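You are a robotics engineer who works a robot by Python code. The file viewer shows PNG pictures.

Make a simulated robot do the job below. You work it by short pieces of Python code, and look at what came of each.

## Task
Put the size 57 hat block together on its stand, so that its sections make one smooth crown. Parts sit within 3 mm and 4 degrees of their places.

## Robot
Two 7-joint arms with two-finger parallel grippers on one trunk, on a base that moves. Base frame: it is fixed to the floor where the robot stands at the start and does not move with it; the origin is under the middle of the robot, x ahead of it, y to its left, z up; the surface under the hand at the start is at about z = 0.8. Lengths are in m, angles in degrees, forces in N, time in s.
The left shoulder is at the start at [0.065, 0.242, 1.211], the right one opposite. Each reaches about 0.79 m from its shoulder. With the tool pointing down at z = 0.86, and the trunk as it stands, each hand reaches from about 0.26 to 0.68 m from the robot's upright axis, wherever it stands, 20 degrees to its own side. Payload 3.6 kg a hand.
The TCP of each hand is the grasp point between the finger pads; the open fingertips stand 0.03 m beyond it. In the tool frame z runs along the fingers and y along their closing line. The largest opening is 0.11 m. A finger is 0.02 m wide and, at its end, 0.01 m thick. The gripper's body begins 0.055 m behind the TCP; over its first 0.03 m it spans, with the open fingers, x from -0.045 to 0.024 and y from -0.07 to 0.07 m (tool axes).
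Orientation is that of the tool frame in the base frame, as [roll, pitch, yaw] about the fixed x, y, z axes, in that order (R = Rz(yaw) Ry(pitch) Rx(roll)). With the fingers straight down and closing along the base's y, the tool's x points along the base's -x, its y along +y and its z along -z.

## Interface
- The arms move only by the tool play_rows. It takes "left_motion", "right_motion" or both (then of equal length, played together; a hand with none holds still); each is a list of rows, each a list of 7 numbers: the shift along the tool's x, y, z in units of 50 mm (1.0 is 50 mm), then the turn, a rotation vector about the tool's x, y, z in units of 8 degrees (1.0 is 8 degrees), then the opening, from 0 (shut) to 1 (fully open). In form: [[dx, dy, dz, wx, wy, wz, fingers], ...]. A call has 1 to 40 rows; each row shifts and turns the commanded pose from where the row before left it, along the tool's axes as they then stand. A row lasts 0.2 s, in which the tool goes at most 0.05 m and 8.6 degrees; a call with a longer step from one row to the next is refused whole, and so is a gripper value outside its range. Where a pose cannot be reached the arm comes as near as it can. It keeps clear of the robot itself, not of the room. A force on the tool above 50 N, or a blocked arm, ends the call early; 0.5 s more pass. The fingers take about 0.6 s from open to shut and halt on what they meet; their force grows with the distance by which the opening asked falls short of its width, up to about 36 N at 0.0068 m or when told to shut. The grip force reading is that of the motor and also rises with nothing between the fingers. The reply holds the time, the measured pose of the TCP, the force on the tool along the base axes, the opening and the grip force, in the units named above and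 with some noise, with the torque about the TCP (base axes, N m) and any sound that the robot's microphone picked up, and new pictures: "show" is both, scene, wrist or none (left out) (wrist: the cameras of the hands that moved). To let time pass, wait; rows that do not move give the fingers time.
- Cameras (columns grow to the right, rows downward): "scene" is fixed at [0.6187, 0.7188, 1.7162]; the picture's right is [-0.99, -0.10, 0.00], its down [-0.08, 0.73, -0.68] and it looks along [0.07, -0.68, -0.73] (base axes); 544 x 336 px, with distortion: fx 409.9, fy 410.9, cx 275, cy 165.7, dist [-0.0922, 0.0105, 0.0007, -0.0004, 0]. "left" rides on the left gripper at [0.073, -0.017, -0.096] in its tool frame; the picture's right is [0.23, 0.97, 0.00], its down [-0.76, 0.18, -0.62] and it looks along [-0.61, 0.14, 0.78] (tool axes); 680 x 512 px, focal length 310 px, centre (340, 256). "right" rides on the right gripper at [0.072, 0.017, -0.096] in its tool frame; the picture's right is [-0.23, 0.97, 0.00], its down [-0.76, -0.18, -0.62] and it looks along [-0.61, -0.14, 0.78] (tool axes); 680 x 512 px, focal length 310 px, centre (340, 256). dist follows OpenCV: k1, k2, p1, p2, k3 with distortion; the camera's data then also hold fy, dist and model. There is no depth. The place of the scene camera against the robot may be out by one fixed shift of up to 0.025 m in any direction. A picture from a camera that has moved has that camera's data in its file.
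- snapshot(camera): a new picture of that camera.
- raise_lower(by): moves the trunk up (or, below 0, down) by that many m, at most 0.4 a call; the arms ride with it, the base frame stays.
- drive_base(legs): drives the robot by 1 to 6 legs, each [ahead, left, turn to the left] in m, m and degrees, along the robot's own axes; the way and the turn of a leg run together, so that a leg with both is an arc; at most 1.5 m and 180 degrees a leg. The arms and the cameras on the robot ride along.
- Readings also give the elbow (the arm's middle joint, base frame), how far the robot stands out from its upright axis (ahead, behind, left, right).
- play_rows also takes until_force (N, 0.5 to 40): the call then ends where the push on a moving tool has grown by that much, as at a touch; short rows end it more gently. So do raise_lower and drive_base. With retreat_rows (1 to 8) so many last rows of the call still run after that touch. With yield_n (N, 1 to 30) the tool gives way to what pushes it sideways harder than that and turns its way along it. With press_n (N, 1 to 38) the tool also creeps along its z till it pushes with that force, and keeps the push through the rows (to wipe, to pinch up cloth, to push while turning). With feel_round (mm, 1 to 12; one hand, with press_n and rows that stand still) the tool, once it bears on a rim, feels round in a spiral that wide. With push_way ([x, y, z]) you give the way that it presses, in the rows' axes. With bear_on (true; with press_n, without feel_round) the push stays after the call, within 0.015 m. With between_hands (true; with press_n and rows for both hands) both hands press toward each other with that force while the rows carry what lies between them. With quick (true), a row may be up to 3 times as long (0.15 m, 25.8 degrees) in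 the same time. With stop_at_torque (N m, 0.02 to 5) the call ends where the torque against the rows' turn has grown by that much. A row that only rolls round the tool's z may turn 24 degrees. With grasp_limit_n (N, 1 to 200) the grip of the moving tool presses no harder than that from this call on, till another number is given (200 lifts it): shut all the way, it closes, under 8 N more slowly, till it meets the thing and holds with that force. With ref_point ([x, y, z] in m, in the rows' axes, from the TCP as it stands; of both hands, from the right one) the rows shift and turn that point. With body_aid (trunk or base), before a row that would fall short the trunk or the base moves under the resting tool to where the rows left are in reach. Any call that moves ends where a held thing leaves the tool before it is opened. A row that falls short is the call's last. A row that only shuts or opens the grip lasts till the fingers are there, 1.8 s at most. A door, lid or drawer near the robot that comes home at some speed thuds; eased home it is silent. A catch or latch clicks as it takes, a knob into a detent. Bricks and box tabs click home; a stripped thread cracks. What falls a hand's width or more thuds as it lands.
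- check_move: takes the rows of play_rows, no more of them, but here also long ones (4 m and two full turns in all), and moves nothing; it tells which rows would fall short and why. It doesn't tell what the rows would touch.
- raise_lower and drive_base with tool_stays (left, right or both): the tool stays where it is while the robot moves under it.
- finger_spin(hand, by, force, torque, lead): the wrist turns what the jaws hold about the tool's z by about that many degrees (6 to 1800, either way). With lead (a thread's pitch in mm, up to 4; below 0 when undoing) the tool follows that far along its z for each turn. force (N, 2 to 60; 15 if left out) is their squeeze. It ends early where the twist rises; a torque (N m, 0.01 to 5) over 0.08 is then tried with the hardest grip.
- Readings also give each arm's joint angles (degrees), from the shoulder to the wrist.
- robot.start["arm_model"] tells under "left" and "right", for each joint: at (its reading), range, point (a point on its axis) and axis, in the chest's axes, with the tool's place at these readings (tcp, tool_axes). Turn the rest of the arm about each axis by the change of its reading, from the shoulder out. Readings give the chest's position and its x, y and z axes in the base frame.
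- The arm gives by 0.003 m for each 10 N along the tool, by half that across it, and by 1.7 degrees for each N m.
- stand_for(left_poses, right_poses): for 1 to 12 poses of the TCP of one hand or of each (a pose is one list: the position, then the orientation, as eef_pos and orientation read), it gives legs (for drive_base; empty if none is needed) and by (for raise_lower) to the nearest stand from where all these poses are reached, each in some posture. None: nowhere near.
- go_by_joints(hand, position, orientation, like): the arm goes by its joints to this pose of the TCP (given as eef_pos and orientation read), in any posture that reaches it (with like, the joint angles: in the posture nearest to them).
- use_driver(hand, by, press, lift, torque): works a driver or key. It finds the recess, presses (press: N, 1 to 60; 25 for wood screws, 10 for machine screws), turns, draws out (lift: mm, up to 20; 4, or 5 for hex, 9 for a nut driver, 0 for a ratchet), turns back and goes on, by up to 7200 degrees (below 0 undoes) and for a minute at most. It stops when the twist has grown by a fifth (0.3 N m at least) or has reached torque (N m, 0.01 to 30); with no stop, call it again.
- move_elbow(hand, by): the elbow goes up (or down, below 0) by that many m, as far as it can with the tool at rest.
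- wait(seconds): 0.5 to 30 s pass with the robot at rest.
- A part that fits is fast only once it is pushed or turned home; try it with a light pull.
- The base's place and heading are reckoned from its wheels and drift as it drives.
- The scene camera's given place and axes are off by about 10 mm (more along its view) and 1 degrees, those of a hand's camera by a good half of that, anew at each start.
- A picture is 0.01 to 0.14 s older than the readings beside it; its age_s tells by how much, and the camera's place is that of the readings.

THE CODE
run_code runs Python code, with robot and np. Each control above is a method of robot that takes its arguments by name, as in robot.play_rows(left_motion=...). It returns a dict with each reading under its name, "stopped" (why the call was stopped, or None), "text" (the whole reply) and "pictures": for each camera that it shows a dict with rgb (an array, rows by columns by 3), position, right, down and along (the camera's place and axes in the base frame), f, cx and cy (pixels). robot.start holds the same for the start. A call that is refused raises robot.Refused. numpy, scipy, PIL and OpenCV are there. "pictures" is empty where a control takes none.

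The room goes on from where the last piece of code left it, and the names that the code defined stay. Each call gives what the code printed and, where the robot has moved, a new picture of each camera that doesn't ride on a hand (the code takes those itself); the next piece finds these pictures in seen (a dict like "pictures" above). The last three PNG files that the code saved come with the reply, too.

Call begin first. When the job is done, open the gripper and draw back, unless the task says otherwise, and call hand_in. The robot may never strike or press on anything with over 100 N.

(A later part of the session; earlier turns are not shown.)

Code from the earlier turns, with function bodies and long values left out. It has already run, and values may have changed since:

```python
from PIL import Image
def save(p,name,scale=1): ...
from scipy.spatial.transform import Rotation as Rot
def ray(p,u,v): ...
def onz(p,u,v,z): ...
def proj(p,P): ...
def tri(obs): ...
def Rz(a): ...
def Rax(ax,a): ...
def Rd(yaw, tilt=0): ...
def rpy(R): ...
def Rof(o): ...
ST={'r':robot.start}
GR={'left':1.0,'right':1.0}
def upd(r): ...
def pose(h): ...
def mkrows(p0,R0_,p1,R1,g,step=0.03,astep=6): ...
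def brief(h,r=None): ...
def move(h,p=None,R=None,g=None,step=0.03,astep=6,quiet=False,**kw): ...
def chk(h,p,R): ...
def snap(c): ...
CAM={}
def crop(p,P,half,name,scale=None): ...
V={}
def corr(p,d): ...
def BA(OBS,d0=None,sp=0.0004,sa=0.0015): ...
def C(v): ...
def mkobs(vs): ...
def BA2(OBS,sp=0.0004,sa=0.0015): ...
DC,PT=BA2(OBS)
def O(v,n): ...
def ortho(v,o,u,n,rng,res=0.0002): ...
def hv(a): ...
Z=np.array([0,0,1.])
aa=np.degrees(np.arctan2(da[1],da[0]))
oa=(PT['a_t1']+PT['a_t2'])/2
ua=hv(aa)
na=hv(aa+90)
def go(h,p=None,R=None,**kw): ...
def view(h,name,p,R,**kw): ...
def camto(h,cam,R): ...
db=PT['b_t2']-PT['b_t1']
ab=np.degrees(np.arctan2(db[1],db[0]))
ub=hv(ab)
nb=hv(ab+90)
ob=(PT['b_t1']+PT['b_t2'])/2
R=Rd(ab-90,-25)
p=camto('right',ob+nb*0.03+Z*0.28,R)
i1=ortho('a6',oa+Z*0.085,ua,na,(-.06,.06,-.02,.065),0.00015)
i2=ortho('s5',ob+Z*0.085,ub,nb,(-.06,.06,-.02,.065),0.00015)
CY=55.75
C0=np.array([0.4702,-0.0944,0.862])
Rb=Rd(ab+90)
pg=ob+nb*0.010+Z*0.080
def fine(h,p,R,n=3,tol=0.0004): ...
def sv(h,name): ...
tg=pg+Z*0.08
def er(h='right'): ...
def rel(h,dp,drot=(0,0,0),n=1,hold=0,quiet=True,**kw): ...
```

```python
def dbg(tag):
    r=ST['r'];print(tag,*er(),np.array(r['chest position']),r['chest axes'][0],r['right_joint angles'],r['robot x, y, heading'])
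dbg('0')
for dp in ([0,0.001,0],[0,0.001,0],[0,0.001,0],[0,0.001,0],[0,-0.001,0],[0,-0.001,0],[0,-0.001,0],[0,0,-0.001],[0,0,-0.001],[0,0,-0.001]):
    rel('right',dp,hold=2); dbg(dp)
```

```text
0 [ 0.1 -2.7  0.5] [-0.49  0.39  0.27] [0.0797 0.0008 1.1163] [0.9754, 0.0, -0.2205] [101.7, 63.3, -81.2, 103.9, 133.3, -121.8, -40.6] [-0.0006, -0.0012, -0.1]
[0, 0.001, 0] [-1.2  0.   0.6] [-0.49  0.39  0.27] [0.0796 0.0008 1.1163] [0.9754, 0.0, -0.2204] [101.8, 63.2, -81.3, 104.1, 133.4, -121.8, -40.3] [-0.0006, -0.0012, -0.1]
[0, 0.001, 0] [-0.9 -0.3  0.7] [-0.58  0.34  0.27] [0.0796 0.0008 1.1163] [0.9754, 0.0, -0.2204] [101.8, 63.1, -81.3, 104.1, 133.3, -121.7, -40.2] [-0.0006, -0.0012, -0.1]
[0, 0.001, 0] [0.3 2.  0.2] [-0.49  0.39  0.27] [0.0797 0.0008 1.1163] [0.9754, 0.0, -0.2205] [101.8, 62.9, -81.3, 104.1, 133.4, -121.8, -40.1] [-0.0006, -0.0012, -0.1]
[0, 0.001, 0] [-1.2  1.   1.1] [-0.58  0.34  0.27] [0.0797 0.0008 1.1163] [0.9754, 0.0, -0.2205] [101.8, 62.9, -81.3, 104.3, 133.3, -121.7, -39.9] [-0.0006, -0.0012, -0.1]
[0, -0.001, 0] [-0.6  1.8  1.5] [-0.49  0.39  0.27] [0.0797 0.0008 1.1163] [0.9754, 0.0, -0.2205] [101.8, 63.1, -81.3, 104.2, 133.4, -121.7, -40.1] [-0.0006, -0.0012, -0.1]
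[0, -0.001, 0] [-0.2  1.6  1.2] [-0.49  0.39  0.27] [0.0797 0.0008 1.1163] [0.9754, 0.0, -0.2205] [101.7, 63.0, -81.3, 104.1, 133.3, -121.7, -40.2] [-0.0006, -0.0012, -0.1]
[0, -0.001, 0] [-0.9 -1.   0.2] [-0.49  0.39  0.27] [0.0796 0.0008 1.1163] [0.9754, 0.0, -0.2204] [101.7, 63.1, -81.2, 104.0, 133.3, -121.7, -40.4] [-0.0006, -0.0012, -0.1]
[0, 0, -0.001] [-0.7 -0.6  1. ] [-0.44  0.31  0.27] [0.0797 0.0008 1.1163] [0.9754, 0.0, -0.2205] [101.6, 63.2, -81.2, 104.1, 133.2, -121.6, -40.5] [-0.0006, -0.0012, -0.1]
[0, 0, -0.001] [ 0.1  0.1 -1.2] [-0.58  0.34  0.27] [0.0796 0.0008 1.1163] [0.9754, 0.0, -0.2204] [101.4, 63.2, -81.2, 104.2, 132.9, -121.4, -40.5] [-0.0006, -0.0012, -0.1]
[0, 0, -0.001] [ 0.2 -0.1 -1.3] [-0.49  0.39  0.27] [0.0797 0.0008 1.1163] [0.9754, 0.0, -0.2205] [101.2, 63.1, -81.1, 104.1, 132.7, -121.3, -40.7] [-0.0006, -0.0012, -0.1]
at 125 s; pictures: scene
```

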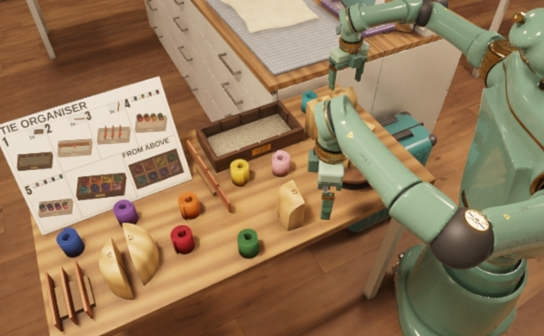

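```python
def skew(v): return np.array([[0,-v[2],v[1]],[v[2],0,-v[0]],[-v[1],v[0],0]])
class Trk:
    SP,SA=0.0008,np.radians(0.2)
    def __init__(s,h): s.h=h; s.reset()
    def reset(s):
        s.p,s.R=pose(s.h); s.P=np.diag([s.SP**2]*3+[s.SA**2]*3)
    def step(s,rows):
        p0=s.p.copy();ang=0
        for r in rows:
            s.p=s.p+s.R@np.array(r[:3])*0.05; s.R=s.R@Rot.from_rotvec(np.radians(np.array(r[3:6])*8)).as_matrix(); ang+=np.linalg.norm(r[3:6])*8
        d=s.p-p0;F=np.eye(6);F[:3,3:]=-skew(d);L=np.linalg.norm(d)
        s.P=F@s.P@F.T+np.diag([(0.002*L+2e-6*ang+2e-5)**2]*3+[np.radians(0.001*ang+0.2*L+0.003)**2]*3)
        if L<3e-4 and ang<0.1: return
        pm,Rm=pose(s.h); y=np.concatenate([pm-s.p,Rot.from_matrix(Rm@s.R.T).as_rotvec()])
        if np.linalg.norm(y[:3])>0.0045 or np.linalg.norm(y[3:])>np.radians(1.3):
            print('  tracker jump',(y[:3]*1000).round(1),np.degrees(y[3:]).round(2)); s.reset(); return
        Rn=np.diag([s.SP**2]*3+[(s.SA if ang>0.5 else 10*s.SA)**2]*3)
        K=s.P@np.linalg.inv(s.P+Rn);dx=K@y;s.P=(np.eye(6)-K)@s.P
        s.p=s.p+dx[:3];s.R=Rot.from_rotvec(dx[3:]).as_matrix()@s.R; s.y=y
    def sd(s): d=np.sqrt(np.diag(s.P)); return (d[:3]*1000).round(2),np.degrees(d[3:]).round(2)
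T={h:Trk(h) for h in ('left','right')}
def mv(h,p=None,R=None,g=None,step=0.03,astep=6,hold=2,quiet=False,check=True,filt=True,**kw):
    t=T[h]; p=t.p if p is None else np.array(p,float); R=t.R if R is None else R
    if g is not None: GR[h]=g
    if check:
        tx=robot.check_move(**{h+'_motion':mkrows(t.p,t.R,p,R,GR[h],0.05,8)[:40]})['text']
        if 'short' in tx: raise RuntimeError(tx)
    rows=mkrows(t.p,t.R,p,R,GR[h],step,astep)+[[0,0,0,0,0,0,float(GR[h])]]*hold
    for i in range(0,len(rows),40):
        r=upd(robot.play_rows(**{h+'_motion':rows[i:i+40]},**kw))
        if r['stopped']: t.reset(); break
        if filt: t.step(rows[i:i+40])
        else:
            t.p,t.R=p.copy(),R.copy()
    if not quiet: 
        print(h,'t',r['time'],'est',t.p,'meas-est',((pose(h)[0]-t.p)*1000).round(1),'F',r.get(h+'_mean force',r[h+'_contact_force']),'M',r[h+'_moment'],'w',r[h+'_width'],'ff',r[h+'_finger_force'],'stop',r['stopped'],[l for l in r['text'].split('\n') if 'sound' in l or 'heard' in l or 'reach' in l])
    return r
def settle(h,p,R,n=4,amp=0.002,aamp=1.0):
    for i in range(n):
        s=(-1)**i; mv(h,p+Z*amp*(i%2+0.5),Rz(s*aamp)@R,quiet=True,check=False)
    mv(h,p,R,quiet=True,check=False); mv(h,p,R,quiet=True,check=False,hold=0); print('settled',T[h].sd())
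settle('right',pg+Z*0.08,Rb,6)
mv('right',pg+Z*0.058,Rb)
save(sv('right','s7'),'a.png',1.5)
```

```text
settled (array([0.29, 0.29, 0.29]), array([0.07, 0.07, 0.07]))
right t 131.2 est [ 0.4995 -0.3427  0.9379] meas-est [-0.5  0.2 -0.6] F [0.24, -0.23, -0.61] M [-0.02, 0.0, 0.02] w 0.088 ff 0.0 stop None []
at 131 s; pictures: scene, a.png
```

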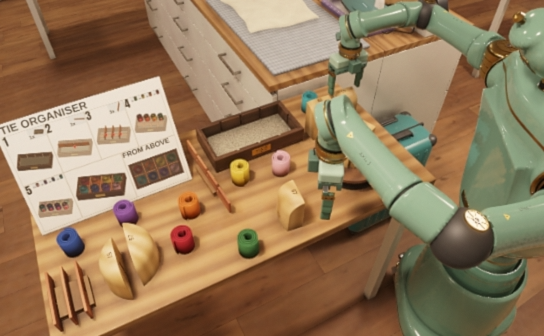

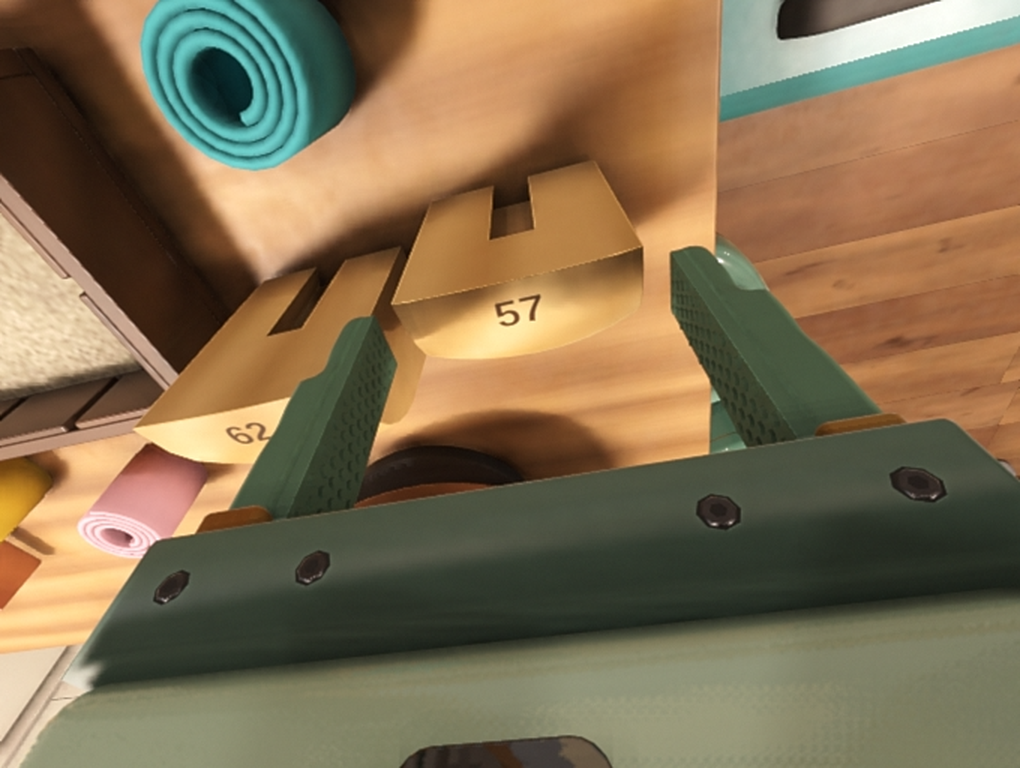

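```python
def sv(h,name):
    p=snap(h); p['hand']=h; t=T[h]
    Rc=t.R@CAM[h][1]; p['position']=t.p+t.R@CAM[h][0]; p['right'],p['down'],p['along']=Rc[:,0],Rc[:,1],Rc[:,2]
    p['tcp']=(t.p.copy(),t.R.copy()); V[name]=p; return p
mv('right',pg+Z*0.03,Rb,until_force=3)
mv('right',pg,Rb,until_force=3)
save(sv('right','s8'),'a.png',1.5)
```

```text
right t 132.8 est [ 0.4997 -0.3428  0.9102] meas-est [ 0.8 -0.3  1.5] F [0.42, 0.17, -0.32] M [0.02, -0.03, 0.03] w 0.088 ff 0.1 stop None []
right t 134.6 est [ 0.4998 -0.3429  0.88  ] meas-est [ 2.  -1.5  0.2] F [0.34, 0.35, -0.19] M [-0.03, 0.0, -0.01] w 0.088 ff 0.0 stop None []
at 135 s; pictures: scene, a.png
```

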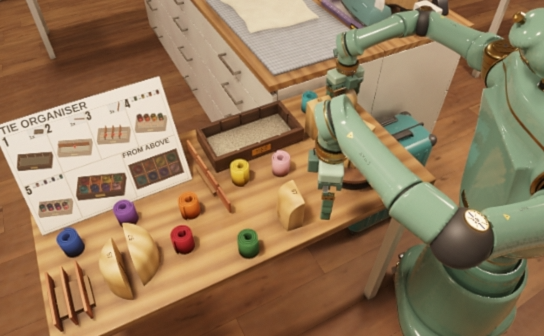

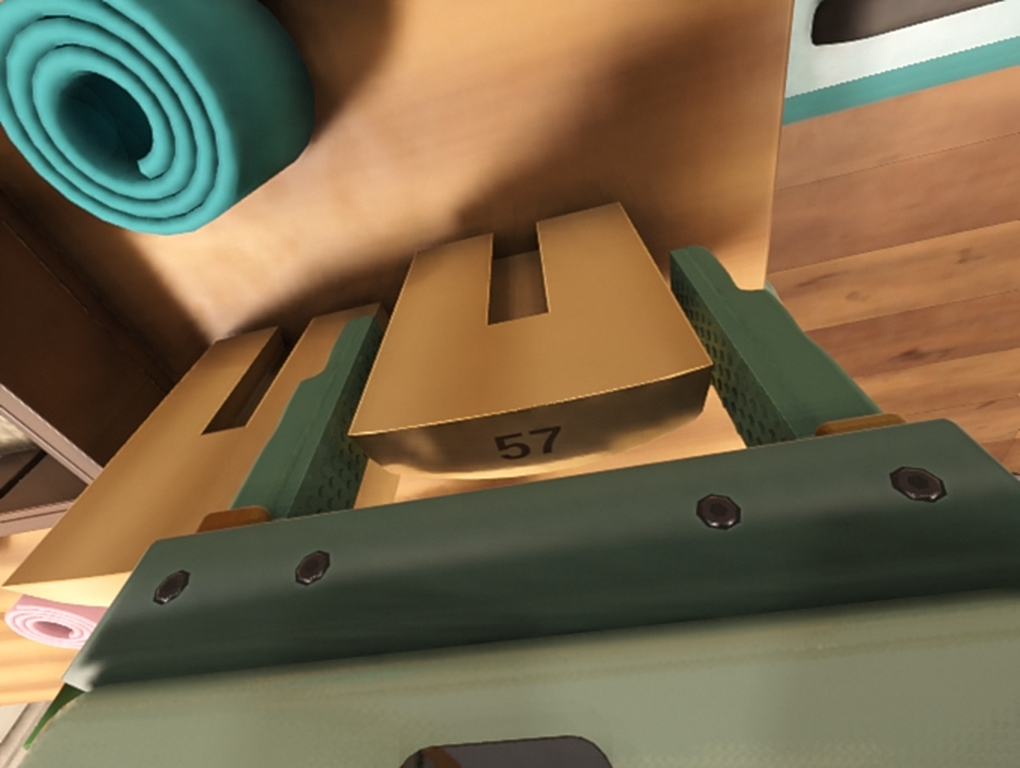

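```python
def grip(h,w,**kw):
    GR[h]=float(np.clip(w/0.11,0,1)); r=upd(robot.play_rows(**{h+'_motion':[[0,0,0,0,0,0,GR[h]]]*3},**kw)); brief(h); return r
grip('right',0.079)
grip('right',0.066)
sv('right','s9')
mv('right',pg+Z*0.02,Rb,step=0.01)
sv('right','s10')
crop(V['s9'],(355,215),135,'a.png',4)
crop(V['s10'],(355,215),135,'b.png',4)
```

```text
right t 136.0 pos [0.5016, -0.3445, 0.8807] ori [-180.0, 0.1, -56.9] F [0.1, 1.2, -0.2] M [-0.01, 0.01, 0.0] w 0.0801 ff 2.7 stop None
right t 137.0 pos [0.5014, -0.3445, 0.8807] ori [-180.0, 0.1, -56.9] F [1.5, 0.0, 2.2] M [0.0, -0.01, -0.04] w 0.08 ff 35.8 stop None
right t 137.9 est [ 0.4998 -0.3429  0.9001] meas-est [ 1.7 -1.8  0.9] F [-0.1, 0.01, -1.61] M [-0.01, 0.01, -0.01] w 0.08 ff 35.5 stop None []
a.png origin 220 80 scale 4
b.png origin 220 80 scale 4
at 138 s; pictures: scene, a.png, b.png
```

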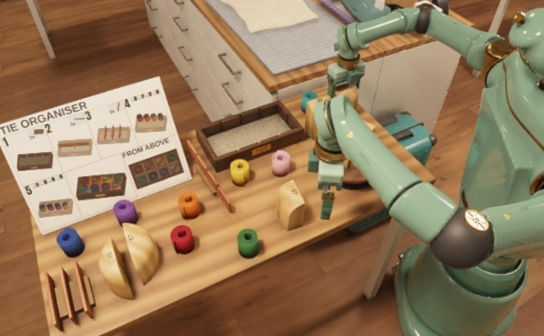

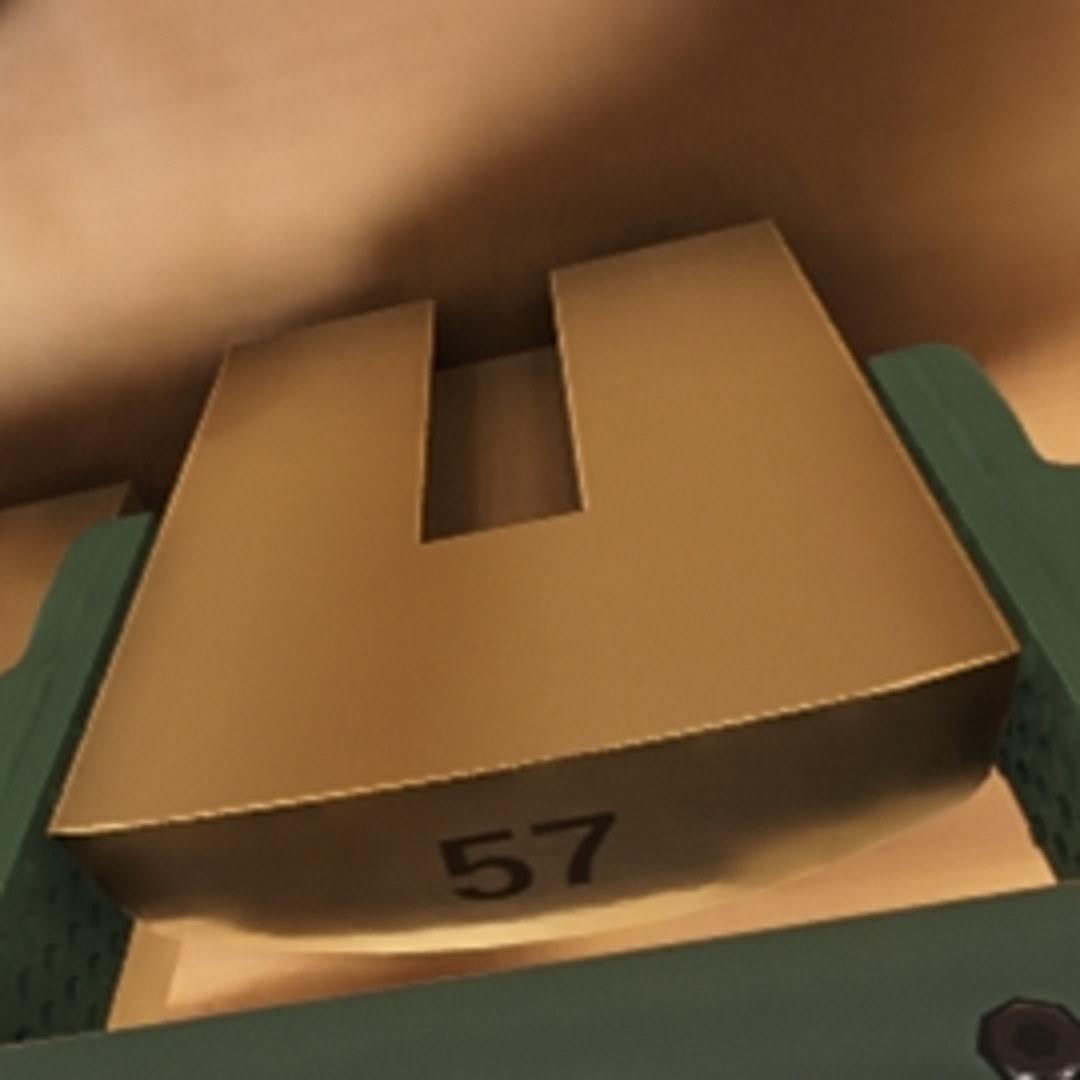

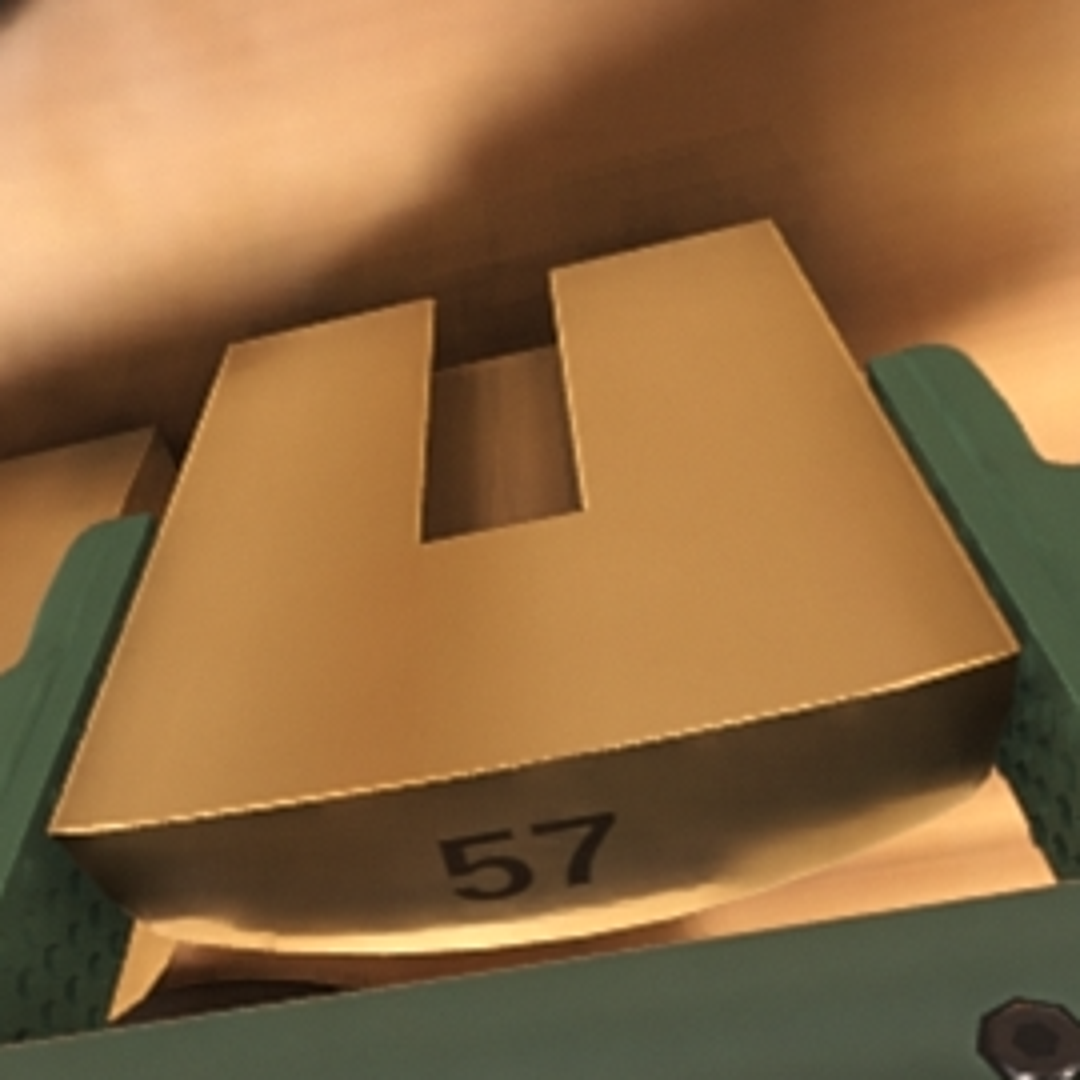

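```python
def toolcam(h):
    p=dict(position=CAM[h][0],right=CAM[h][1][:,0],down=CAM[h][1][:,1],along=CAM[h][1][:,2],f=310.2,cx=340.,cy=256.)
    return corr(p,DC[h])
def ony(p,u,v,y):
    o,d=ray(p,u,v); return o+d*(y-o[1])/d[1]
def onx(p,u,v,x):
    o,d=ray(p,u,v); return o+d*(x-o[0])/d[0]
tc=toolcam('right')
px=dict(bl=(228,346),br=(771,219),tl=(48,833),tr=(1020,651),s1=(435,298),s2=(549,271),s3=(421,545),s4=(586,510),f1=(152,515),f2=(868,358))
px={k:(220+x/4,80+y/4) for k,(x,y) in px.items()}
for k,y in (('bl',-.04),('br',.04),('tl',-.04),('tr',.04),('f1',-.04),('f2',.04)): print(k,ony(tc,*px[k],y)*1000)
for k in px: print(k,'x=8',onx(tc,*px[k],0.008)*1000)
AM=robot.start['arm_model']
def fk(h,r=None):
    r=r or ST['r'];m=AM[h];q=np.array(r[h+'_joint angles'])-m['at']
    p=np.array(m['tcp']);R=np.array(m['tool_axes']).T
    for i in range(6,-1,-1):
        Q=Rax(m['axis'][i],q[i]);o=np.array(m['point'][i]);p=o+Q@(p-o);R=Q@R
    Rc=np.array(r['chest axes']).T
    return np.array(r['chest position'])+Rc@p,Rc@R
print(fk('right')[0],pose('right')[0])
LOG=[]
for i in range(10):
    mv('right',pg+Z*(0.022+0.002*i),Rb,quiet=True,check=False)
    im=snap('right')
    LOG.append((T['right'].p.copy(),pose('right')[0],fk('right')[0],im['rgb']))
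    print(((pose('right')[0]-pg)*1000).round(1),((fk('right')[0]-pg)*1000).round(1))
```

```text
bl [  8.7826 -40.      77.8565]
br [ 7.0949 40.     81.706 ]
tl [  8.3376 -40.     -23.2752]
tr [  5.3165  40.     -19.4329]
f1 [ 10.7365 -40.      25.313 ]
f2 [ 9.7975 40.     27.056 ]
bl x=8 [  8.     -40.6432  80.0583]
br x=8 [ 8.     39.5955 79.1721]
tl x=8 [  8.     -40.2755 -22.8749]
tr x=8 [  8.      38.833  -22.6257]
s1 x=8 [ 8.     -8.8026 79.5411]
s2 x=8 [ 8.      8.0513 79.49  ]
s3 x=8 [ 8.     -8.8779 11.1447]
s4 x=8 [ 8.      8.2048 11.2097]
f1 x=8 [  8.     -42.3215  30.8842]
f2 x=8 [ 8.     40.8387 30.7105]
[ 0.5    -0.3431  0.9027] [ 0.5015 -0.3447  0.901 ]
[ 0.7 -0.9 22.3] [-0.1  0.8 25. ]
[-0.9  0.2 23.2] [-0.7  1.3 26.4]
[ 1.  -0.1 25.6] [-0.1  1.1 28.5]
[-0.8 -0.5 26.9] [-0.7  0.7 29.9]
[ 0.6  0.1 29.5] [-0.2  1.  32.7]
[-0.2  0.2 33.4] [-1.   1.2 34.2]
[ 0.9 -0.8 33.7] [ 0.2  1.1 36.7]
[ 1.2 -0.9 37. ] [-0.1  0.3 38.1]
[-0.8 -1.4 38. ] [-0.9  1.1 39.8]
[-0.4  0.1 39.3] [-1.2  0.8 41.7]
at 145 s; pictures: scene
```

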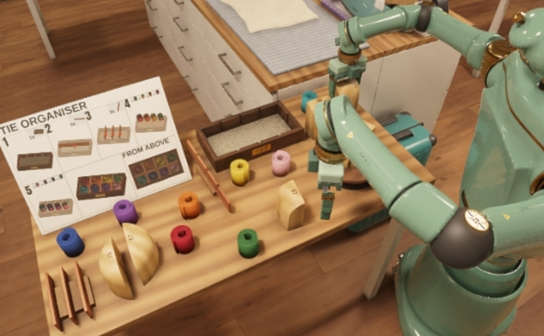

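```python
hB=CY+90; RB=Rd(hB); nB=hv(hB); uB=hv(hB-90)
def tB(gap,dz,du=0): return C0+nB*(0.0281+0.008+gap)+uB*du+Z*(0.0795+dz)
mv('right',[pg[0],pg[1],1.075],Rb,step=0.02)
p=tB(0.010,0.1335); mv('right',p,RB,step=0.02)
settle('right',p,RB,4)
sv('right','i1'); save(V['i1'],'a.png',1.5)
print(ST['r']['right_joint angles'])
```

```text
right t 147.1 est [ 0.4994 -0.3428  1.0748] meas-est [-0.7 -0.1 -0.8] F [-0.14, -0.05, -1.27] M [-0.02, -0.02, -0.01] w 0.08 ff 35.2 stop None []
right t 150.6 est [ 0.4319 -0.0683  1.0757] meas-est [-0.2  0.3  0.7] F [0.39, 0.65, -1.85] M [-0.02, -0.04, -0.01] w 0.08 ff 35.7 stop None []
settled (array([0.31, 0.3 , 0.3 ]), array([0.07, 0.07, 0.07]))
[121.7, 25.0, -83.1, 106.5, 153.6, -122.9, -18.9]
at 154 s; pictures: scene, a.png
```

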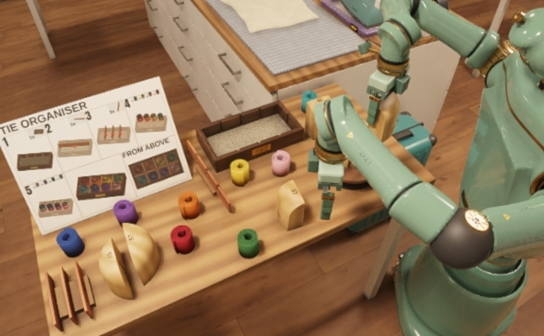

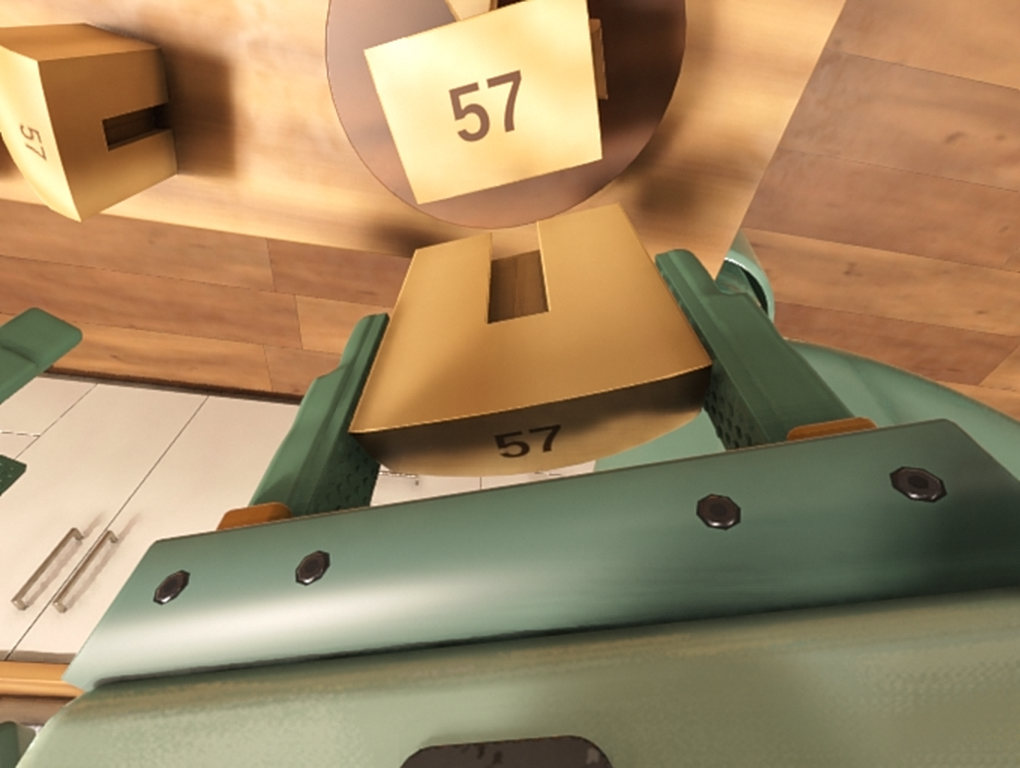

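```python
mv('right',tB(0.006,0.102),RB,step=0.015,until_force=3)
sv('right','i2'); crop(V['i2'],(335,130),125,'a.png',4)
```

```text
right t 156.2 est [ 0.4354 -0.0707  1.0435] meas-est [-0.1 -0.2 -0.2] F [0.3, -0.15, -1.68] M [-0.01, -0.02, -0.04] w 0.08 ff 34.9 stop None []
a.png origin 210 5 scale 4
at 156 s; pictures: scene, a.png
```

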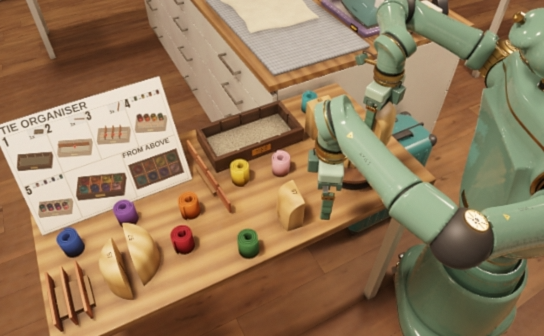

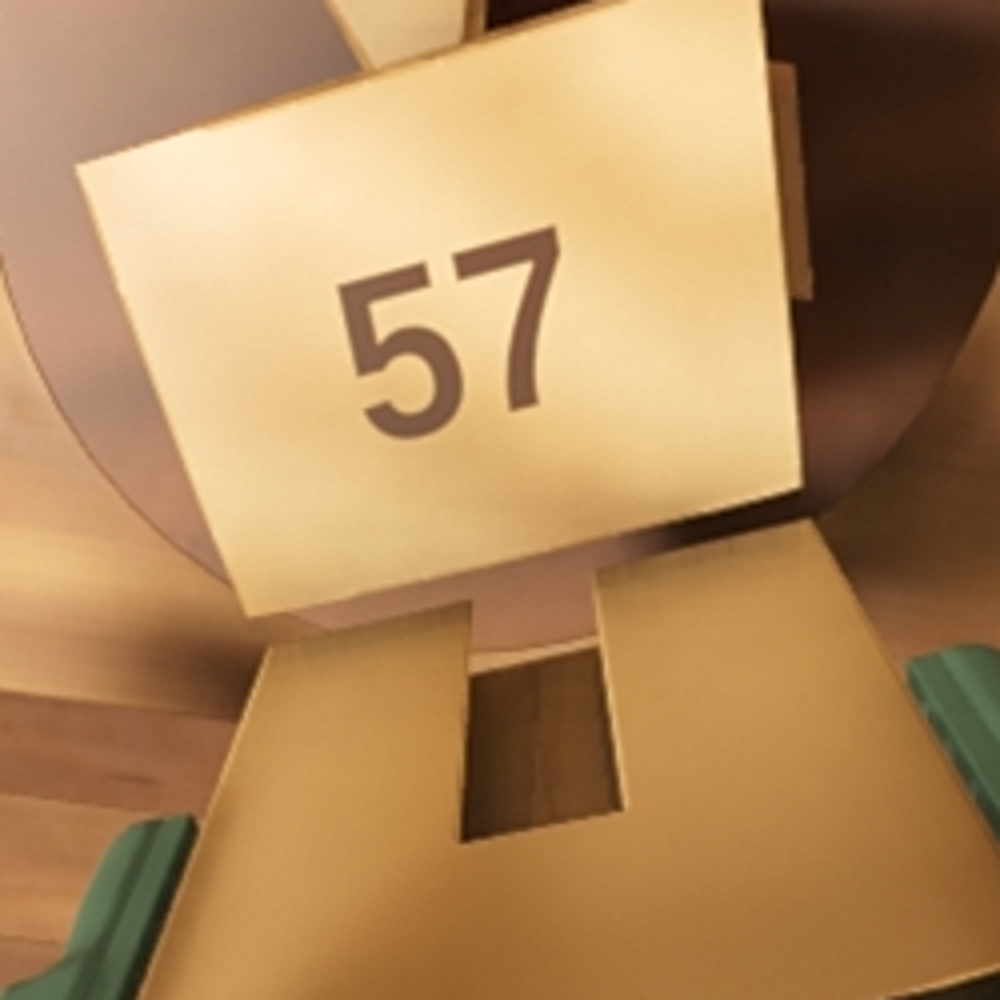

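```python
for z in (0.0795,):
  for k,(x,y) in dict(cl=(247,618),cr=(803,486),ctl=(75,165),pl=(269,646),pr=(811,519),s1=(474,599),s2=(591,571)).items():
    print(k,onz(tc,210+x/4,5+y/4,z)*1000)
```

```text
cl [ 12.9328 -41.9552  79.5   ]
cr [12.5945 38.966  79.5   ]
ctl [ 69.456  -41.7232  79.5   ]
pl [  8.1638 -40.3361  79.5   ]
pr [ 7.8829 39.6478 79.5   ]
s1 [ 7.9061 -8.9761 79.5   ]
s2 [ 7.9296  8.3295 79.5   ]
at 156 s; pictures: none, as the robot has not moved
```

```python
du=0.0011; gp=0.0016
mv('right',tB(0.004,0.080,du),RB,until_force=3,filt=False)
mv('right',tB(gp,0.078,du),RB,until_force=3,filt=False,step=0.001)
for dz in (0.066,0.058,0.050,0.035):
    r=mv('right',tB(gp,dz,du),RB,until_force=4,filt=False,step=0.002)
    if r['stopped']: break
sv('right','i3'); save(V['i3'],'a.png',1.5)
```

```text
right t 157.7 est [ 0.4377 -0.0709  1.0215] meas-est [ 0.8 -1.6 -0.8] F [0.46, -0.24, -2.15] M [-0.01, -0.03, -0.01] w 0.08 ff 35.7 stop None []
right t 159.1 est [ 0.4397 -0.0723  1.0195] meas-est [-0.1  0.3  0.4] F [0.1, -0.03, -1.78] M [-0.03, -0.03, 0.01] w 0.08 ff 36.1 stop None []
right t 160.8 est [ 0.4397 -0.0723  1.0075] meas-est [ 2.1 -0.2  0.6] F [0.18, 0.41, -2.01] M [-0.02, -0.02, 0.02] w 0.08 ff 35.7 stop None []
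right t 162.2 est [ 0.4397 -0.0723  0.9995] meas-est [ 0.7  0.9 -0.1] F [0.18, -0.51, -2.01] M [-0.07, 0.0, -0.03] w 0.08 ff 35.6 stop None []
right t 163.8 est [ 0.4403 -0.0736  0.9934] meas-est [0. 0. 0.] F [-0.3, 1.1, 0.1] M [-0.04, -0.05, -0.02] w 0.08 ff 35.6 stop stopped in row 5 (right hand): the force on the tool changed by as much as was asked; the commanded pose now lies on the row's line, as far along as the tool got []
at 164 s; pictures: scene, a.png
```

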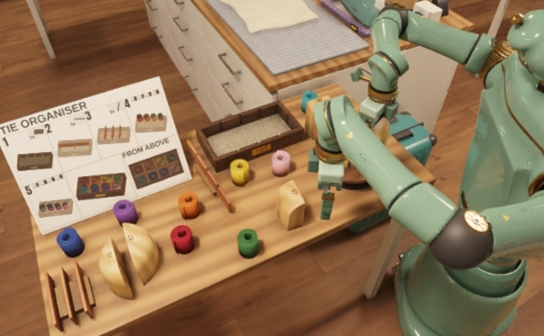

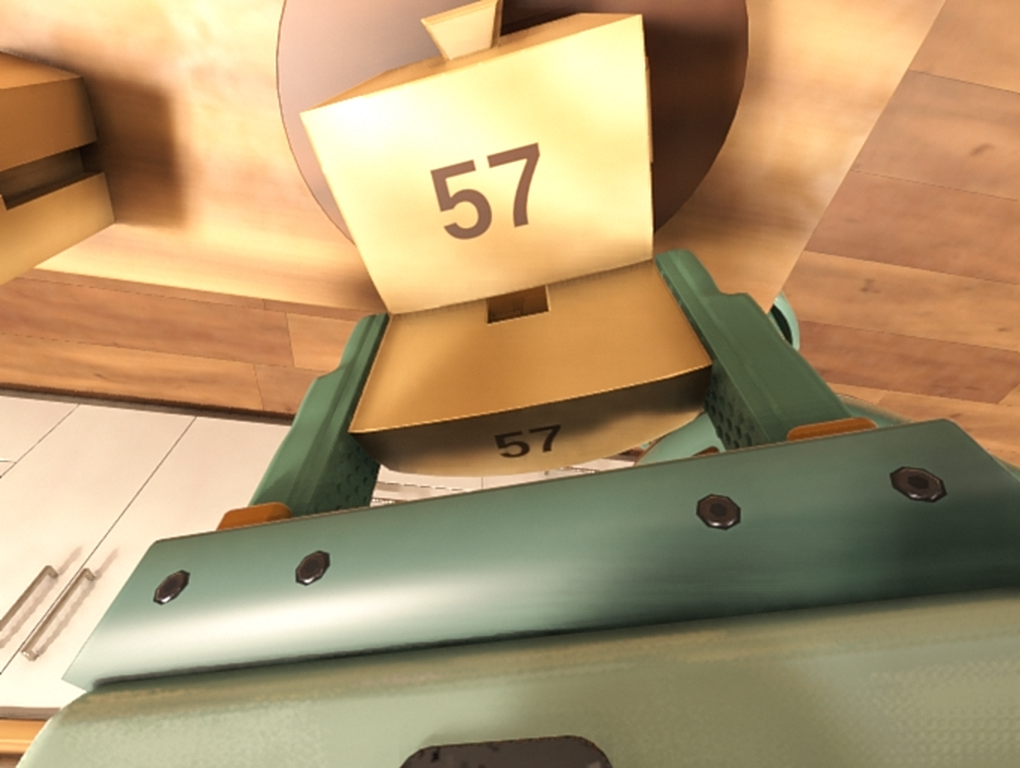

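```python
T['right'].p=tB(gp,0.0505,du);T['right'].R=RB.copy()
mv('right',tB(gp,0.085,du),RB,until_force=5,step=0.005,filt=False)
mv('right',tB(0.008,0.135,du),RB,step=0.015)
Rq=Rd(135); pq=np.array([0.43,-0.27,0.88])
mv('right',pq+Z*0.195,Rq,step=0.02)
mv('right',pq+Z*0.03,Rq,step=0.02)
sv('right','q1'); save(V['q1'],'a.png',1.5)
```

```text
right t 165.8 est [ 0.4397 -0.0723  1.0265] meas-est [ 2.3 -0.1  1.2] F [-0.73, 0.46, -2.12] M [0.0, -0.05, 0.0] w 0.08 ff 35.4 stop None []
right t 167.2 est [ 0.4349 -0.0692  1.0771] meas-est [ 0.4 -0.5  0.6] F [-0.36, -0.01, -1.59] M [-0.03, -0.03, -0.01] w 0.08 ff 35.9 stop None []
right t 170.1 est [ 0.4298 -0.2698  1.0754] meas-est [-0.3  0.1 -0.2] F [0.0, -0.24, -1.71] M [-0.01, -0.02, -0.03] w 0.08 ff 35.3 stop None []
right t 172.4 est [ 0.4298 -0.2704  0.9104] meas-est [-0.2 -0.3  0.5] F [0.76, 0.18, -2.44] M [0.0, -0.03, 0.01] w 0.08 ff 35.5 stop None []
at 172 s; pictures: scene, a.png
```

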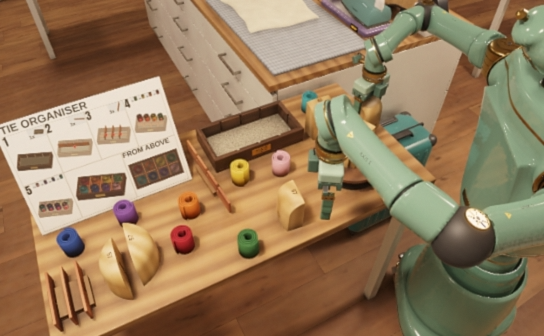

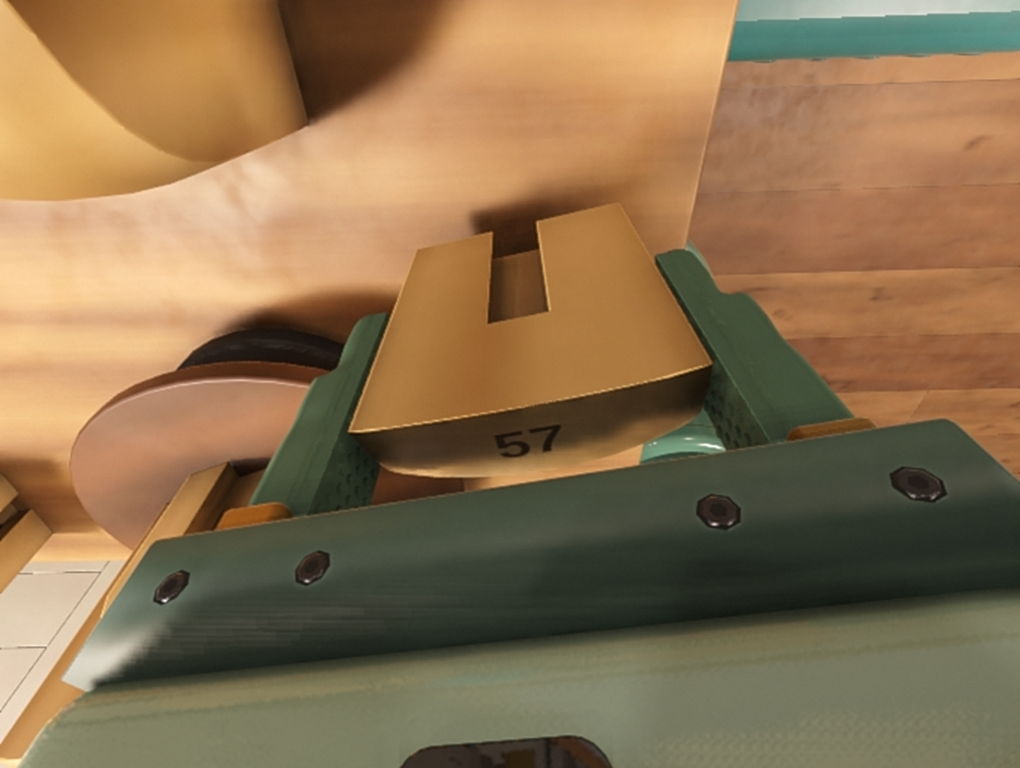

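```python
mv('right',pq+Z*0.006,Rq,step=0.01,until_force=3)
r=mv('right',pq-Z*0.006,Rq,step=0.001,until_force=3)
zt=T['right'].p[2]; print('touch z',zt,fk('right')[0])
T['right'].p[:2]=pq[:2];T['right'].R=Rq.copy()
grip('right',0.088)
pq2=np.array([*(pq+hv(135)*0.011)[:2],zt-0.003])
mv('right',pq2,Rq,step=0.005,until_force=3)
settle('right',pq2,Rq,4,amp=0.001,aamp=0.5)
grip('right',0.079); grip('right',0.066)
mv('right',pq2+Z*0.02,Rq,step=0.01)
sv('right','q2'); crop(V['q2'],(355,195),135,'a.png',4)
```

```text
right t 173.9 est [ 0.4296 -0.2703  0.886 ] meas-est [-0.8 -0.6 -0.1] F [-0.16, -0.06, -1.77] M [-0.03, 0.01, 0.0] w 0.08 ff 35.7 stop None []
right t 176.2 est [ 0.4297 -0.2697  0.8809] meas-est [0. 0. 0.] F [-0.2, -0.2, -0.2] M [0.04, 0.0, 0.0] w 0.08 ff 35.7 stop stopped in row 9 (right hand): the force on the tool changed by as much as was asked; the commanded pose now lies on the row's line, as far along as the tool got []
touch z 0.8809 [ 0.4305 -0.268   0.8807]
right t 177.2 pos [0.4299, -0.2699, 0.8807] ori [180.0, 0.1, -44.9] F [0.3, 0.1, 0.7] M [0.02, -0.05, 0.02] w 0.0876 ff 0.0 stop None
right t 178.4 est [ 0.422  -0.2623  0.878 ] meas-est [-0.3 -0.1  0. ] F [-0.84, 0.09, -0.39] M [0.0, 0.02, 0.02] w 0.0876 ff 0.0 stop None []
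settled (array([0.3, 0.3, 0.3]), array([0.09, 0.09, 0.09]))
right t 183.4 pos [0.4221, -0.2616, 0.8783] ori [179.9, 0.0, -45.2] F [0.3, -0.1, 0.0] M [0.01, 0.0, -0.02] w 0.0799 ff 4.5 stop None
right t 184.4 pos [0.4236, -0.261, 0.8785] ori [179.8, 0.0, -45.2] F [0.2, -0.9, 1.0] M [0.0, -0.01, 0.0] w 0.0798 ff 35.9 stop None
right t 185.3 est [ 0.4224 -0.2622  0.898 ] meas-est [1.3 0.2 0.5] F [-0.07, 0.38, -1.65] M [-0.04, 0.0, -0.01] w 0.0798 ff 36.1 stop None []
a.png origin 220 60 scale 4
at 185 s; pictures: scene, a.png
```

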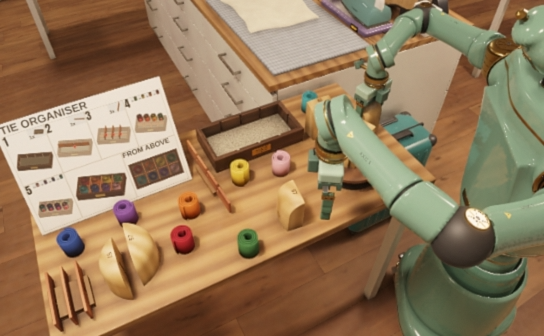

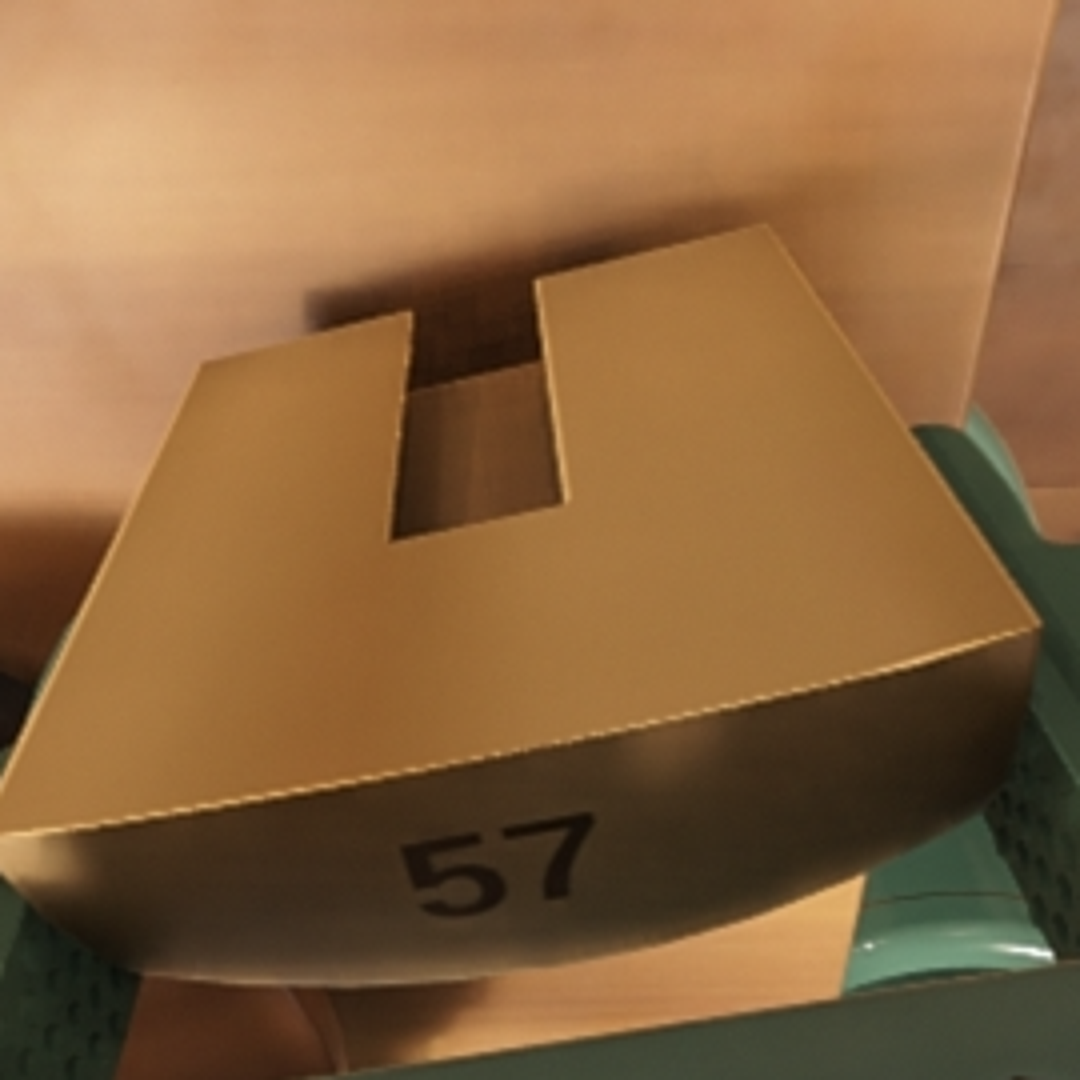

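```python
for k,(x,y) in dict(bl=(202,363),br=(767,223),tr=(1043,625),s1=(414,310),s2=(534,280),s3=(388,543),s4=(570,501)).items():
    print(k,onx(tc,220+x/4,60+y/4,0.019)*1000)
XB,ZB=0.019,0.0768
def tB(gap,dz,du=0): return C0+nB*(0.0281+XB+gap)+uB*du+Z*(ZB+dz)
mv('right',[pq2[0],pq2[1],1.075],Rq,step=0.02)
p=tB(0.010,0.1335,du); mv('right',p,RB,step=0.02)
settle('right',p,RB,4)
mv('right',tB(0.006,0.102,du),RB,step=0.015,until_force=3)
sv('right','i4'); crop(V['i4'],(335,125),125,'a.png',4)
```

```text
bl [ 19.     -39.7503  76.0018]
br [19.     39.495  76.3634]
tr [ 19.      39.1606 -25.0877]
s1 [19.     -8.8515 76.3464]
s2 [19.      8.0234 76.5345]
s3 [19.     -9.0854  8.4912]
s4 [19.      8.5075  8.8763]
right t 187.6 est [ 0.4225 -0.2621  1.075 ] meas-est [0.6 0.3 0.1] F [-0.14, -0.2, -1.53] M [-0.02, -0.01, -0.02] w 0.0798 ff 36.2 stop None []
right t 190.4 est [ 0.4228 -0.0612  1.0722] meas-est [-1.1  0.2  0. ] F [0.32, 0.54, -1.75] M [0.04, 0.01, -0.01] w 0.0798 ff 35.6 stop None []
settled (array([0.3 , 0.29, 0.29]), array([0.06, 0.07, 0.06]))
right t 196.3 est [ 0.4268 -0.0636  1.0409] meas-est [-0.8  0.1  0.4] F [-0.15, 0.46, -2.06] M [-0.01, -0.04, -0.03] w 0.0798 ff 35.4 stop None []
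a.png origin 210 0 scale 4
at 196 s; pictures: scene, a.png
```

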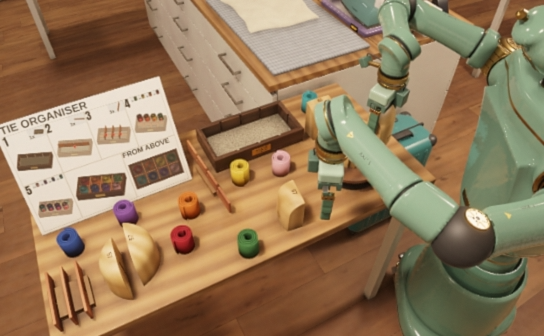

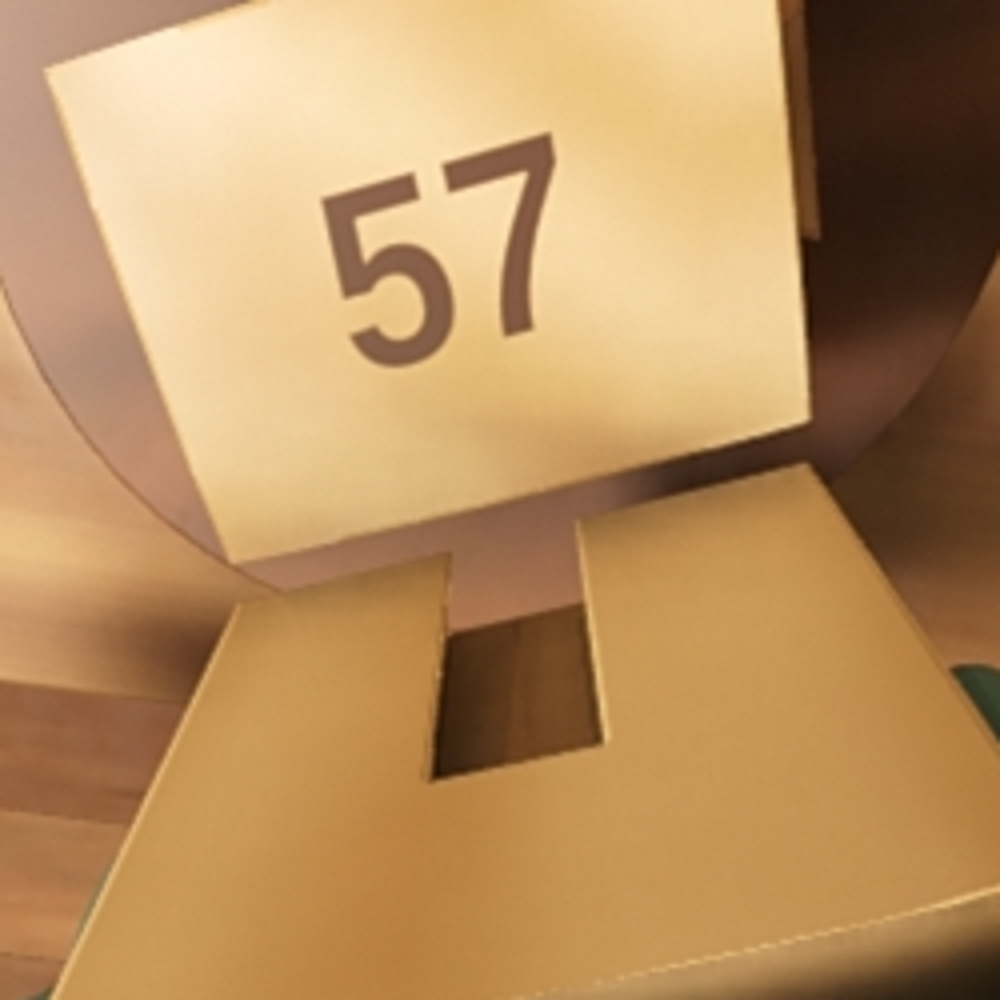

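```python
q={k:onz(tc,210+x/4,y/4,0.0768)*1000 for k,(x,y) in dict(cl=(231,566),cr=(811,420),pl=(239,603),pr=(806,463)).items()};print(q)
ddu=-((q['cl'][1]+q['cr'][1])-(q['pl'][1]+q['pr'][1]))/2000; gap=((q['cl'][0]+q['cr'][0])-(q['pl'][0]+q['pr'][0]))/2000; print(ddu,gap)
p0=T['right'].p.copy(); pin=p0+uB*ddu-nB*(gap-0.0005)
def slide(h,pin,R,dzs,z0,f=4,step=0.002):
    for dz in dzs:
        r=mv(h,[pin[0],pin[1],z0+dz],R,until_force=f,filt=False,step=step,check=False)
        if r['stopped']:
            T[h].p[:2]=pin[:2];T[h].R=R.copy(); return r
    return r
z0=C0[2]+ZB
mv('right',pin+nB*0.003-Z*0.02,RB,until_force=3,filt=False)
slide('right',pin,RB,(0.078,0.062,0.050,0.035,0.02,0.008,-0.004),z0)
print('dz',T['right'].p[2]-z0)
sv('right','i5'); save(V['i5'],'a.png',1.5)
```

```text
{'cl': array([ 23.9803, -39.5732,  76.8   ]), 'cr': array([24.0365, 40.5451, 76.8   ]), 'pl': array([ 18.8591, -40.3966,  76.8   ]), 'pr': array([18.9   , 39.4363, 76.8   ])}
-0.0009660891391509878 0.005128819070006536
right t 197.8 est [ 0.4276 -0.0653  1.0209] meas-est [ 0.3  0.4 -1. ] F [-0.41, 0.11, -1.48] M [-0.01, -0.02, -0.02] w 0.0798 ff 35.4 stop None []
right t 198.9 est [ 0.4301 -0.067   1.0168] meas-est [ 1.5 -0.7  0.4] F [0.11, 0.07, -1.64] M [0.03, 0.02, 0.02] w 0.0798 ff 35.0 stop None []
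right t 201.1 est [ 0.4301 -0.067   1.0008] meas-est [ 0.3 -0.1  0.5] F [-0.13, 0.24, -2.01] M [-0.02, 0.01, -0.02] w 0.0798 ff 35.9 stop None []
right t 202.9 est [ 0.4301 -0.067   0.9888] meas-est [-0.4 -0.6 -0.2] F [-0.06, -0.05, -1.89] M [-0.01, 0.0, 0.0] w 0.0798 ff 35.6 stop None []
right t 205.1 est [ 0.4301 -0.067   0.9738] meas-est [ 0.9 -0.9  0.5] F [-0.06, -0.02, -2.0] M [-0.04, 0.01, -0.01] w 0.0798 ff 35.8 stop None []
right t 207.3 est [ 0.4301 -0.067   0.9588] meas-est [-0.2 -0.9 -0.2] F [0.25, 0.13, -1.59] M [0.04, -0.01, -0.04] w 0.0798 ff 35.5 stop None []
right t 209.1 est [ 0.4301 -0.067   0.9468] meas-est [ 0.2  0.1 -0.7] F [-0.72, 0.29, -1.49] M [-0.01, -0.01, -0.02] w 0.0798 ff 35.6 stop None []
right t 210.8 est [ 0.4302 -0.0669  0.9393] meas-est [0. 0. 0.] F [-0.9, 0.3, -0.2] M [-0.05, 0.0, -0.01] w 0.0798 ff 35.9 stop stopped in row 6 (right hand): the force on the tool changed by as much as was asked; the commanded pose now lies on the row's line, as far along as the tool got []
dz 0.000500000000000056
at 211 s; pictures: scene, a.png
```

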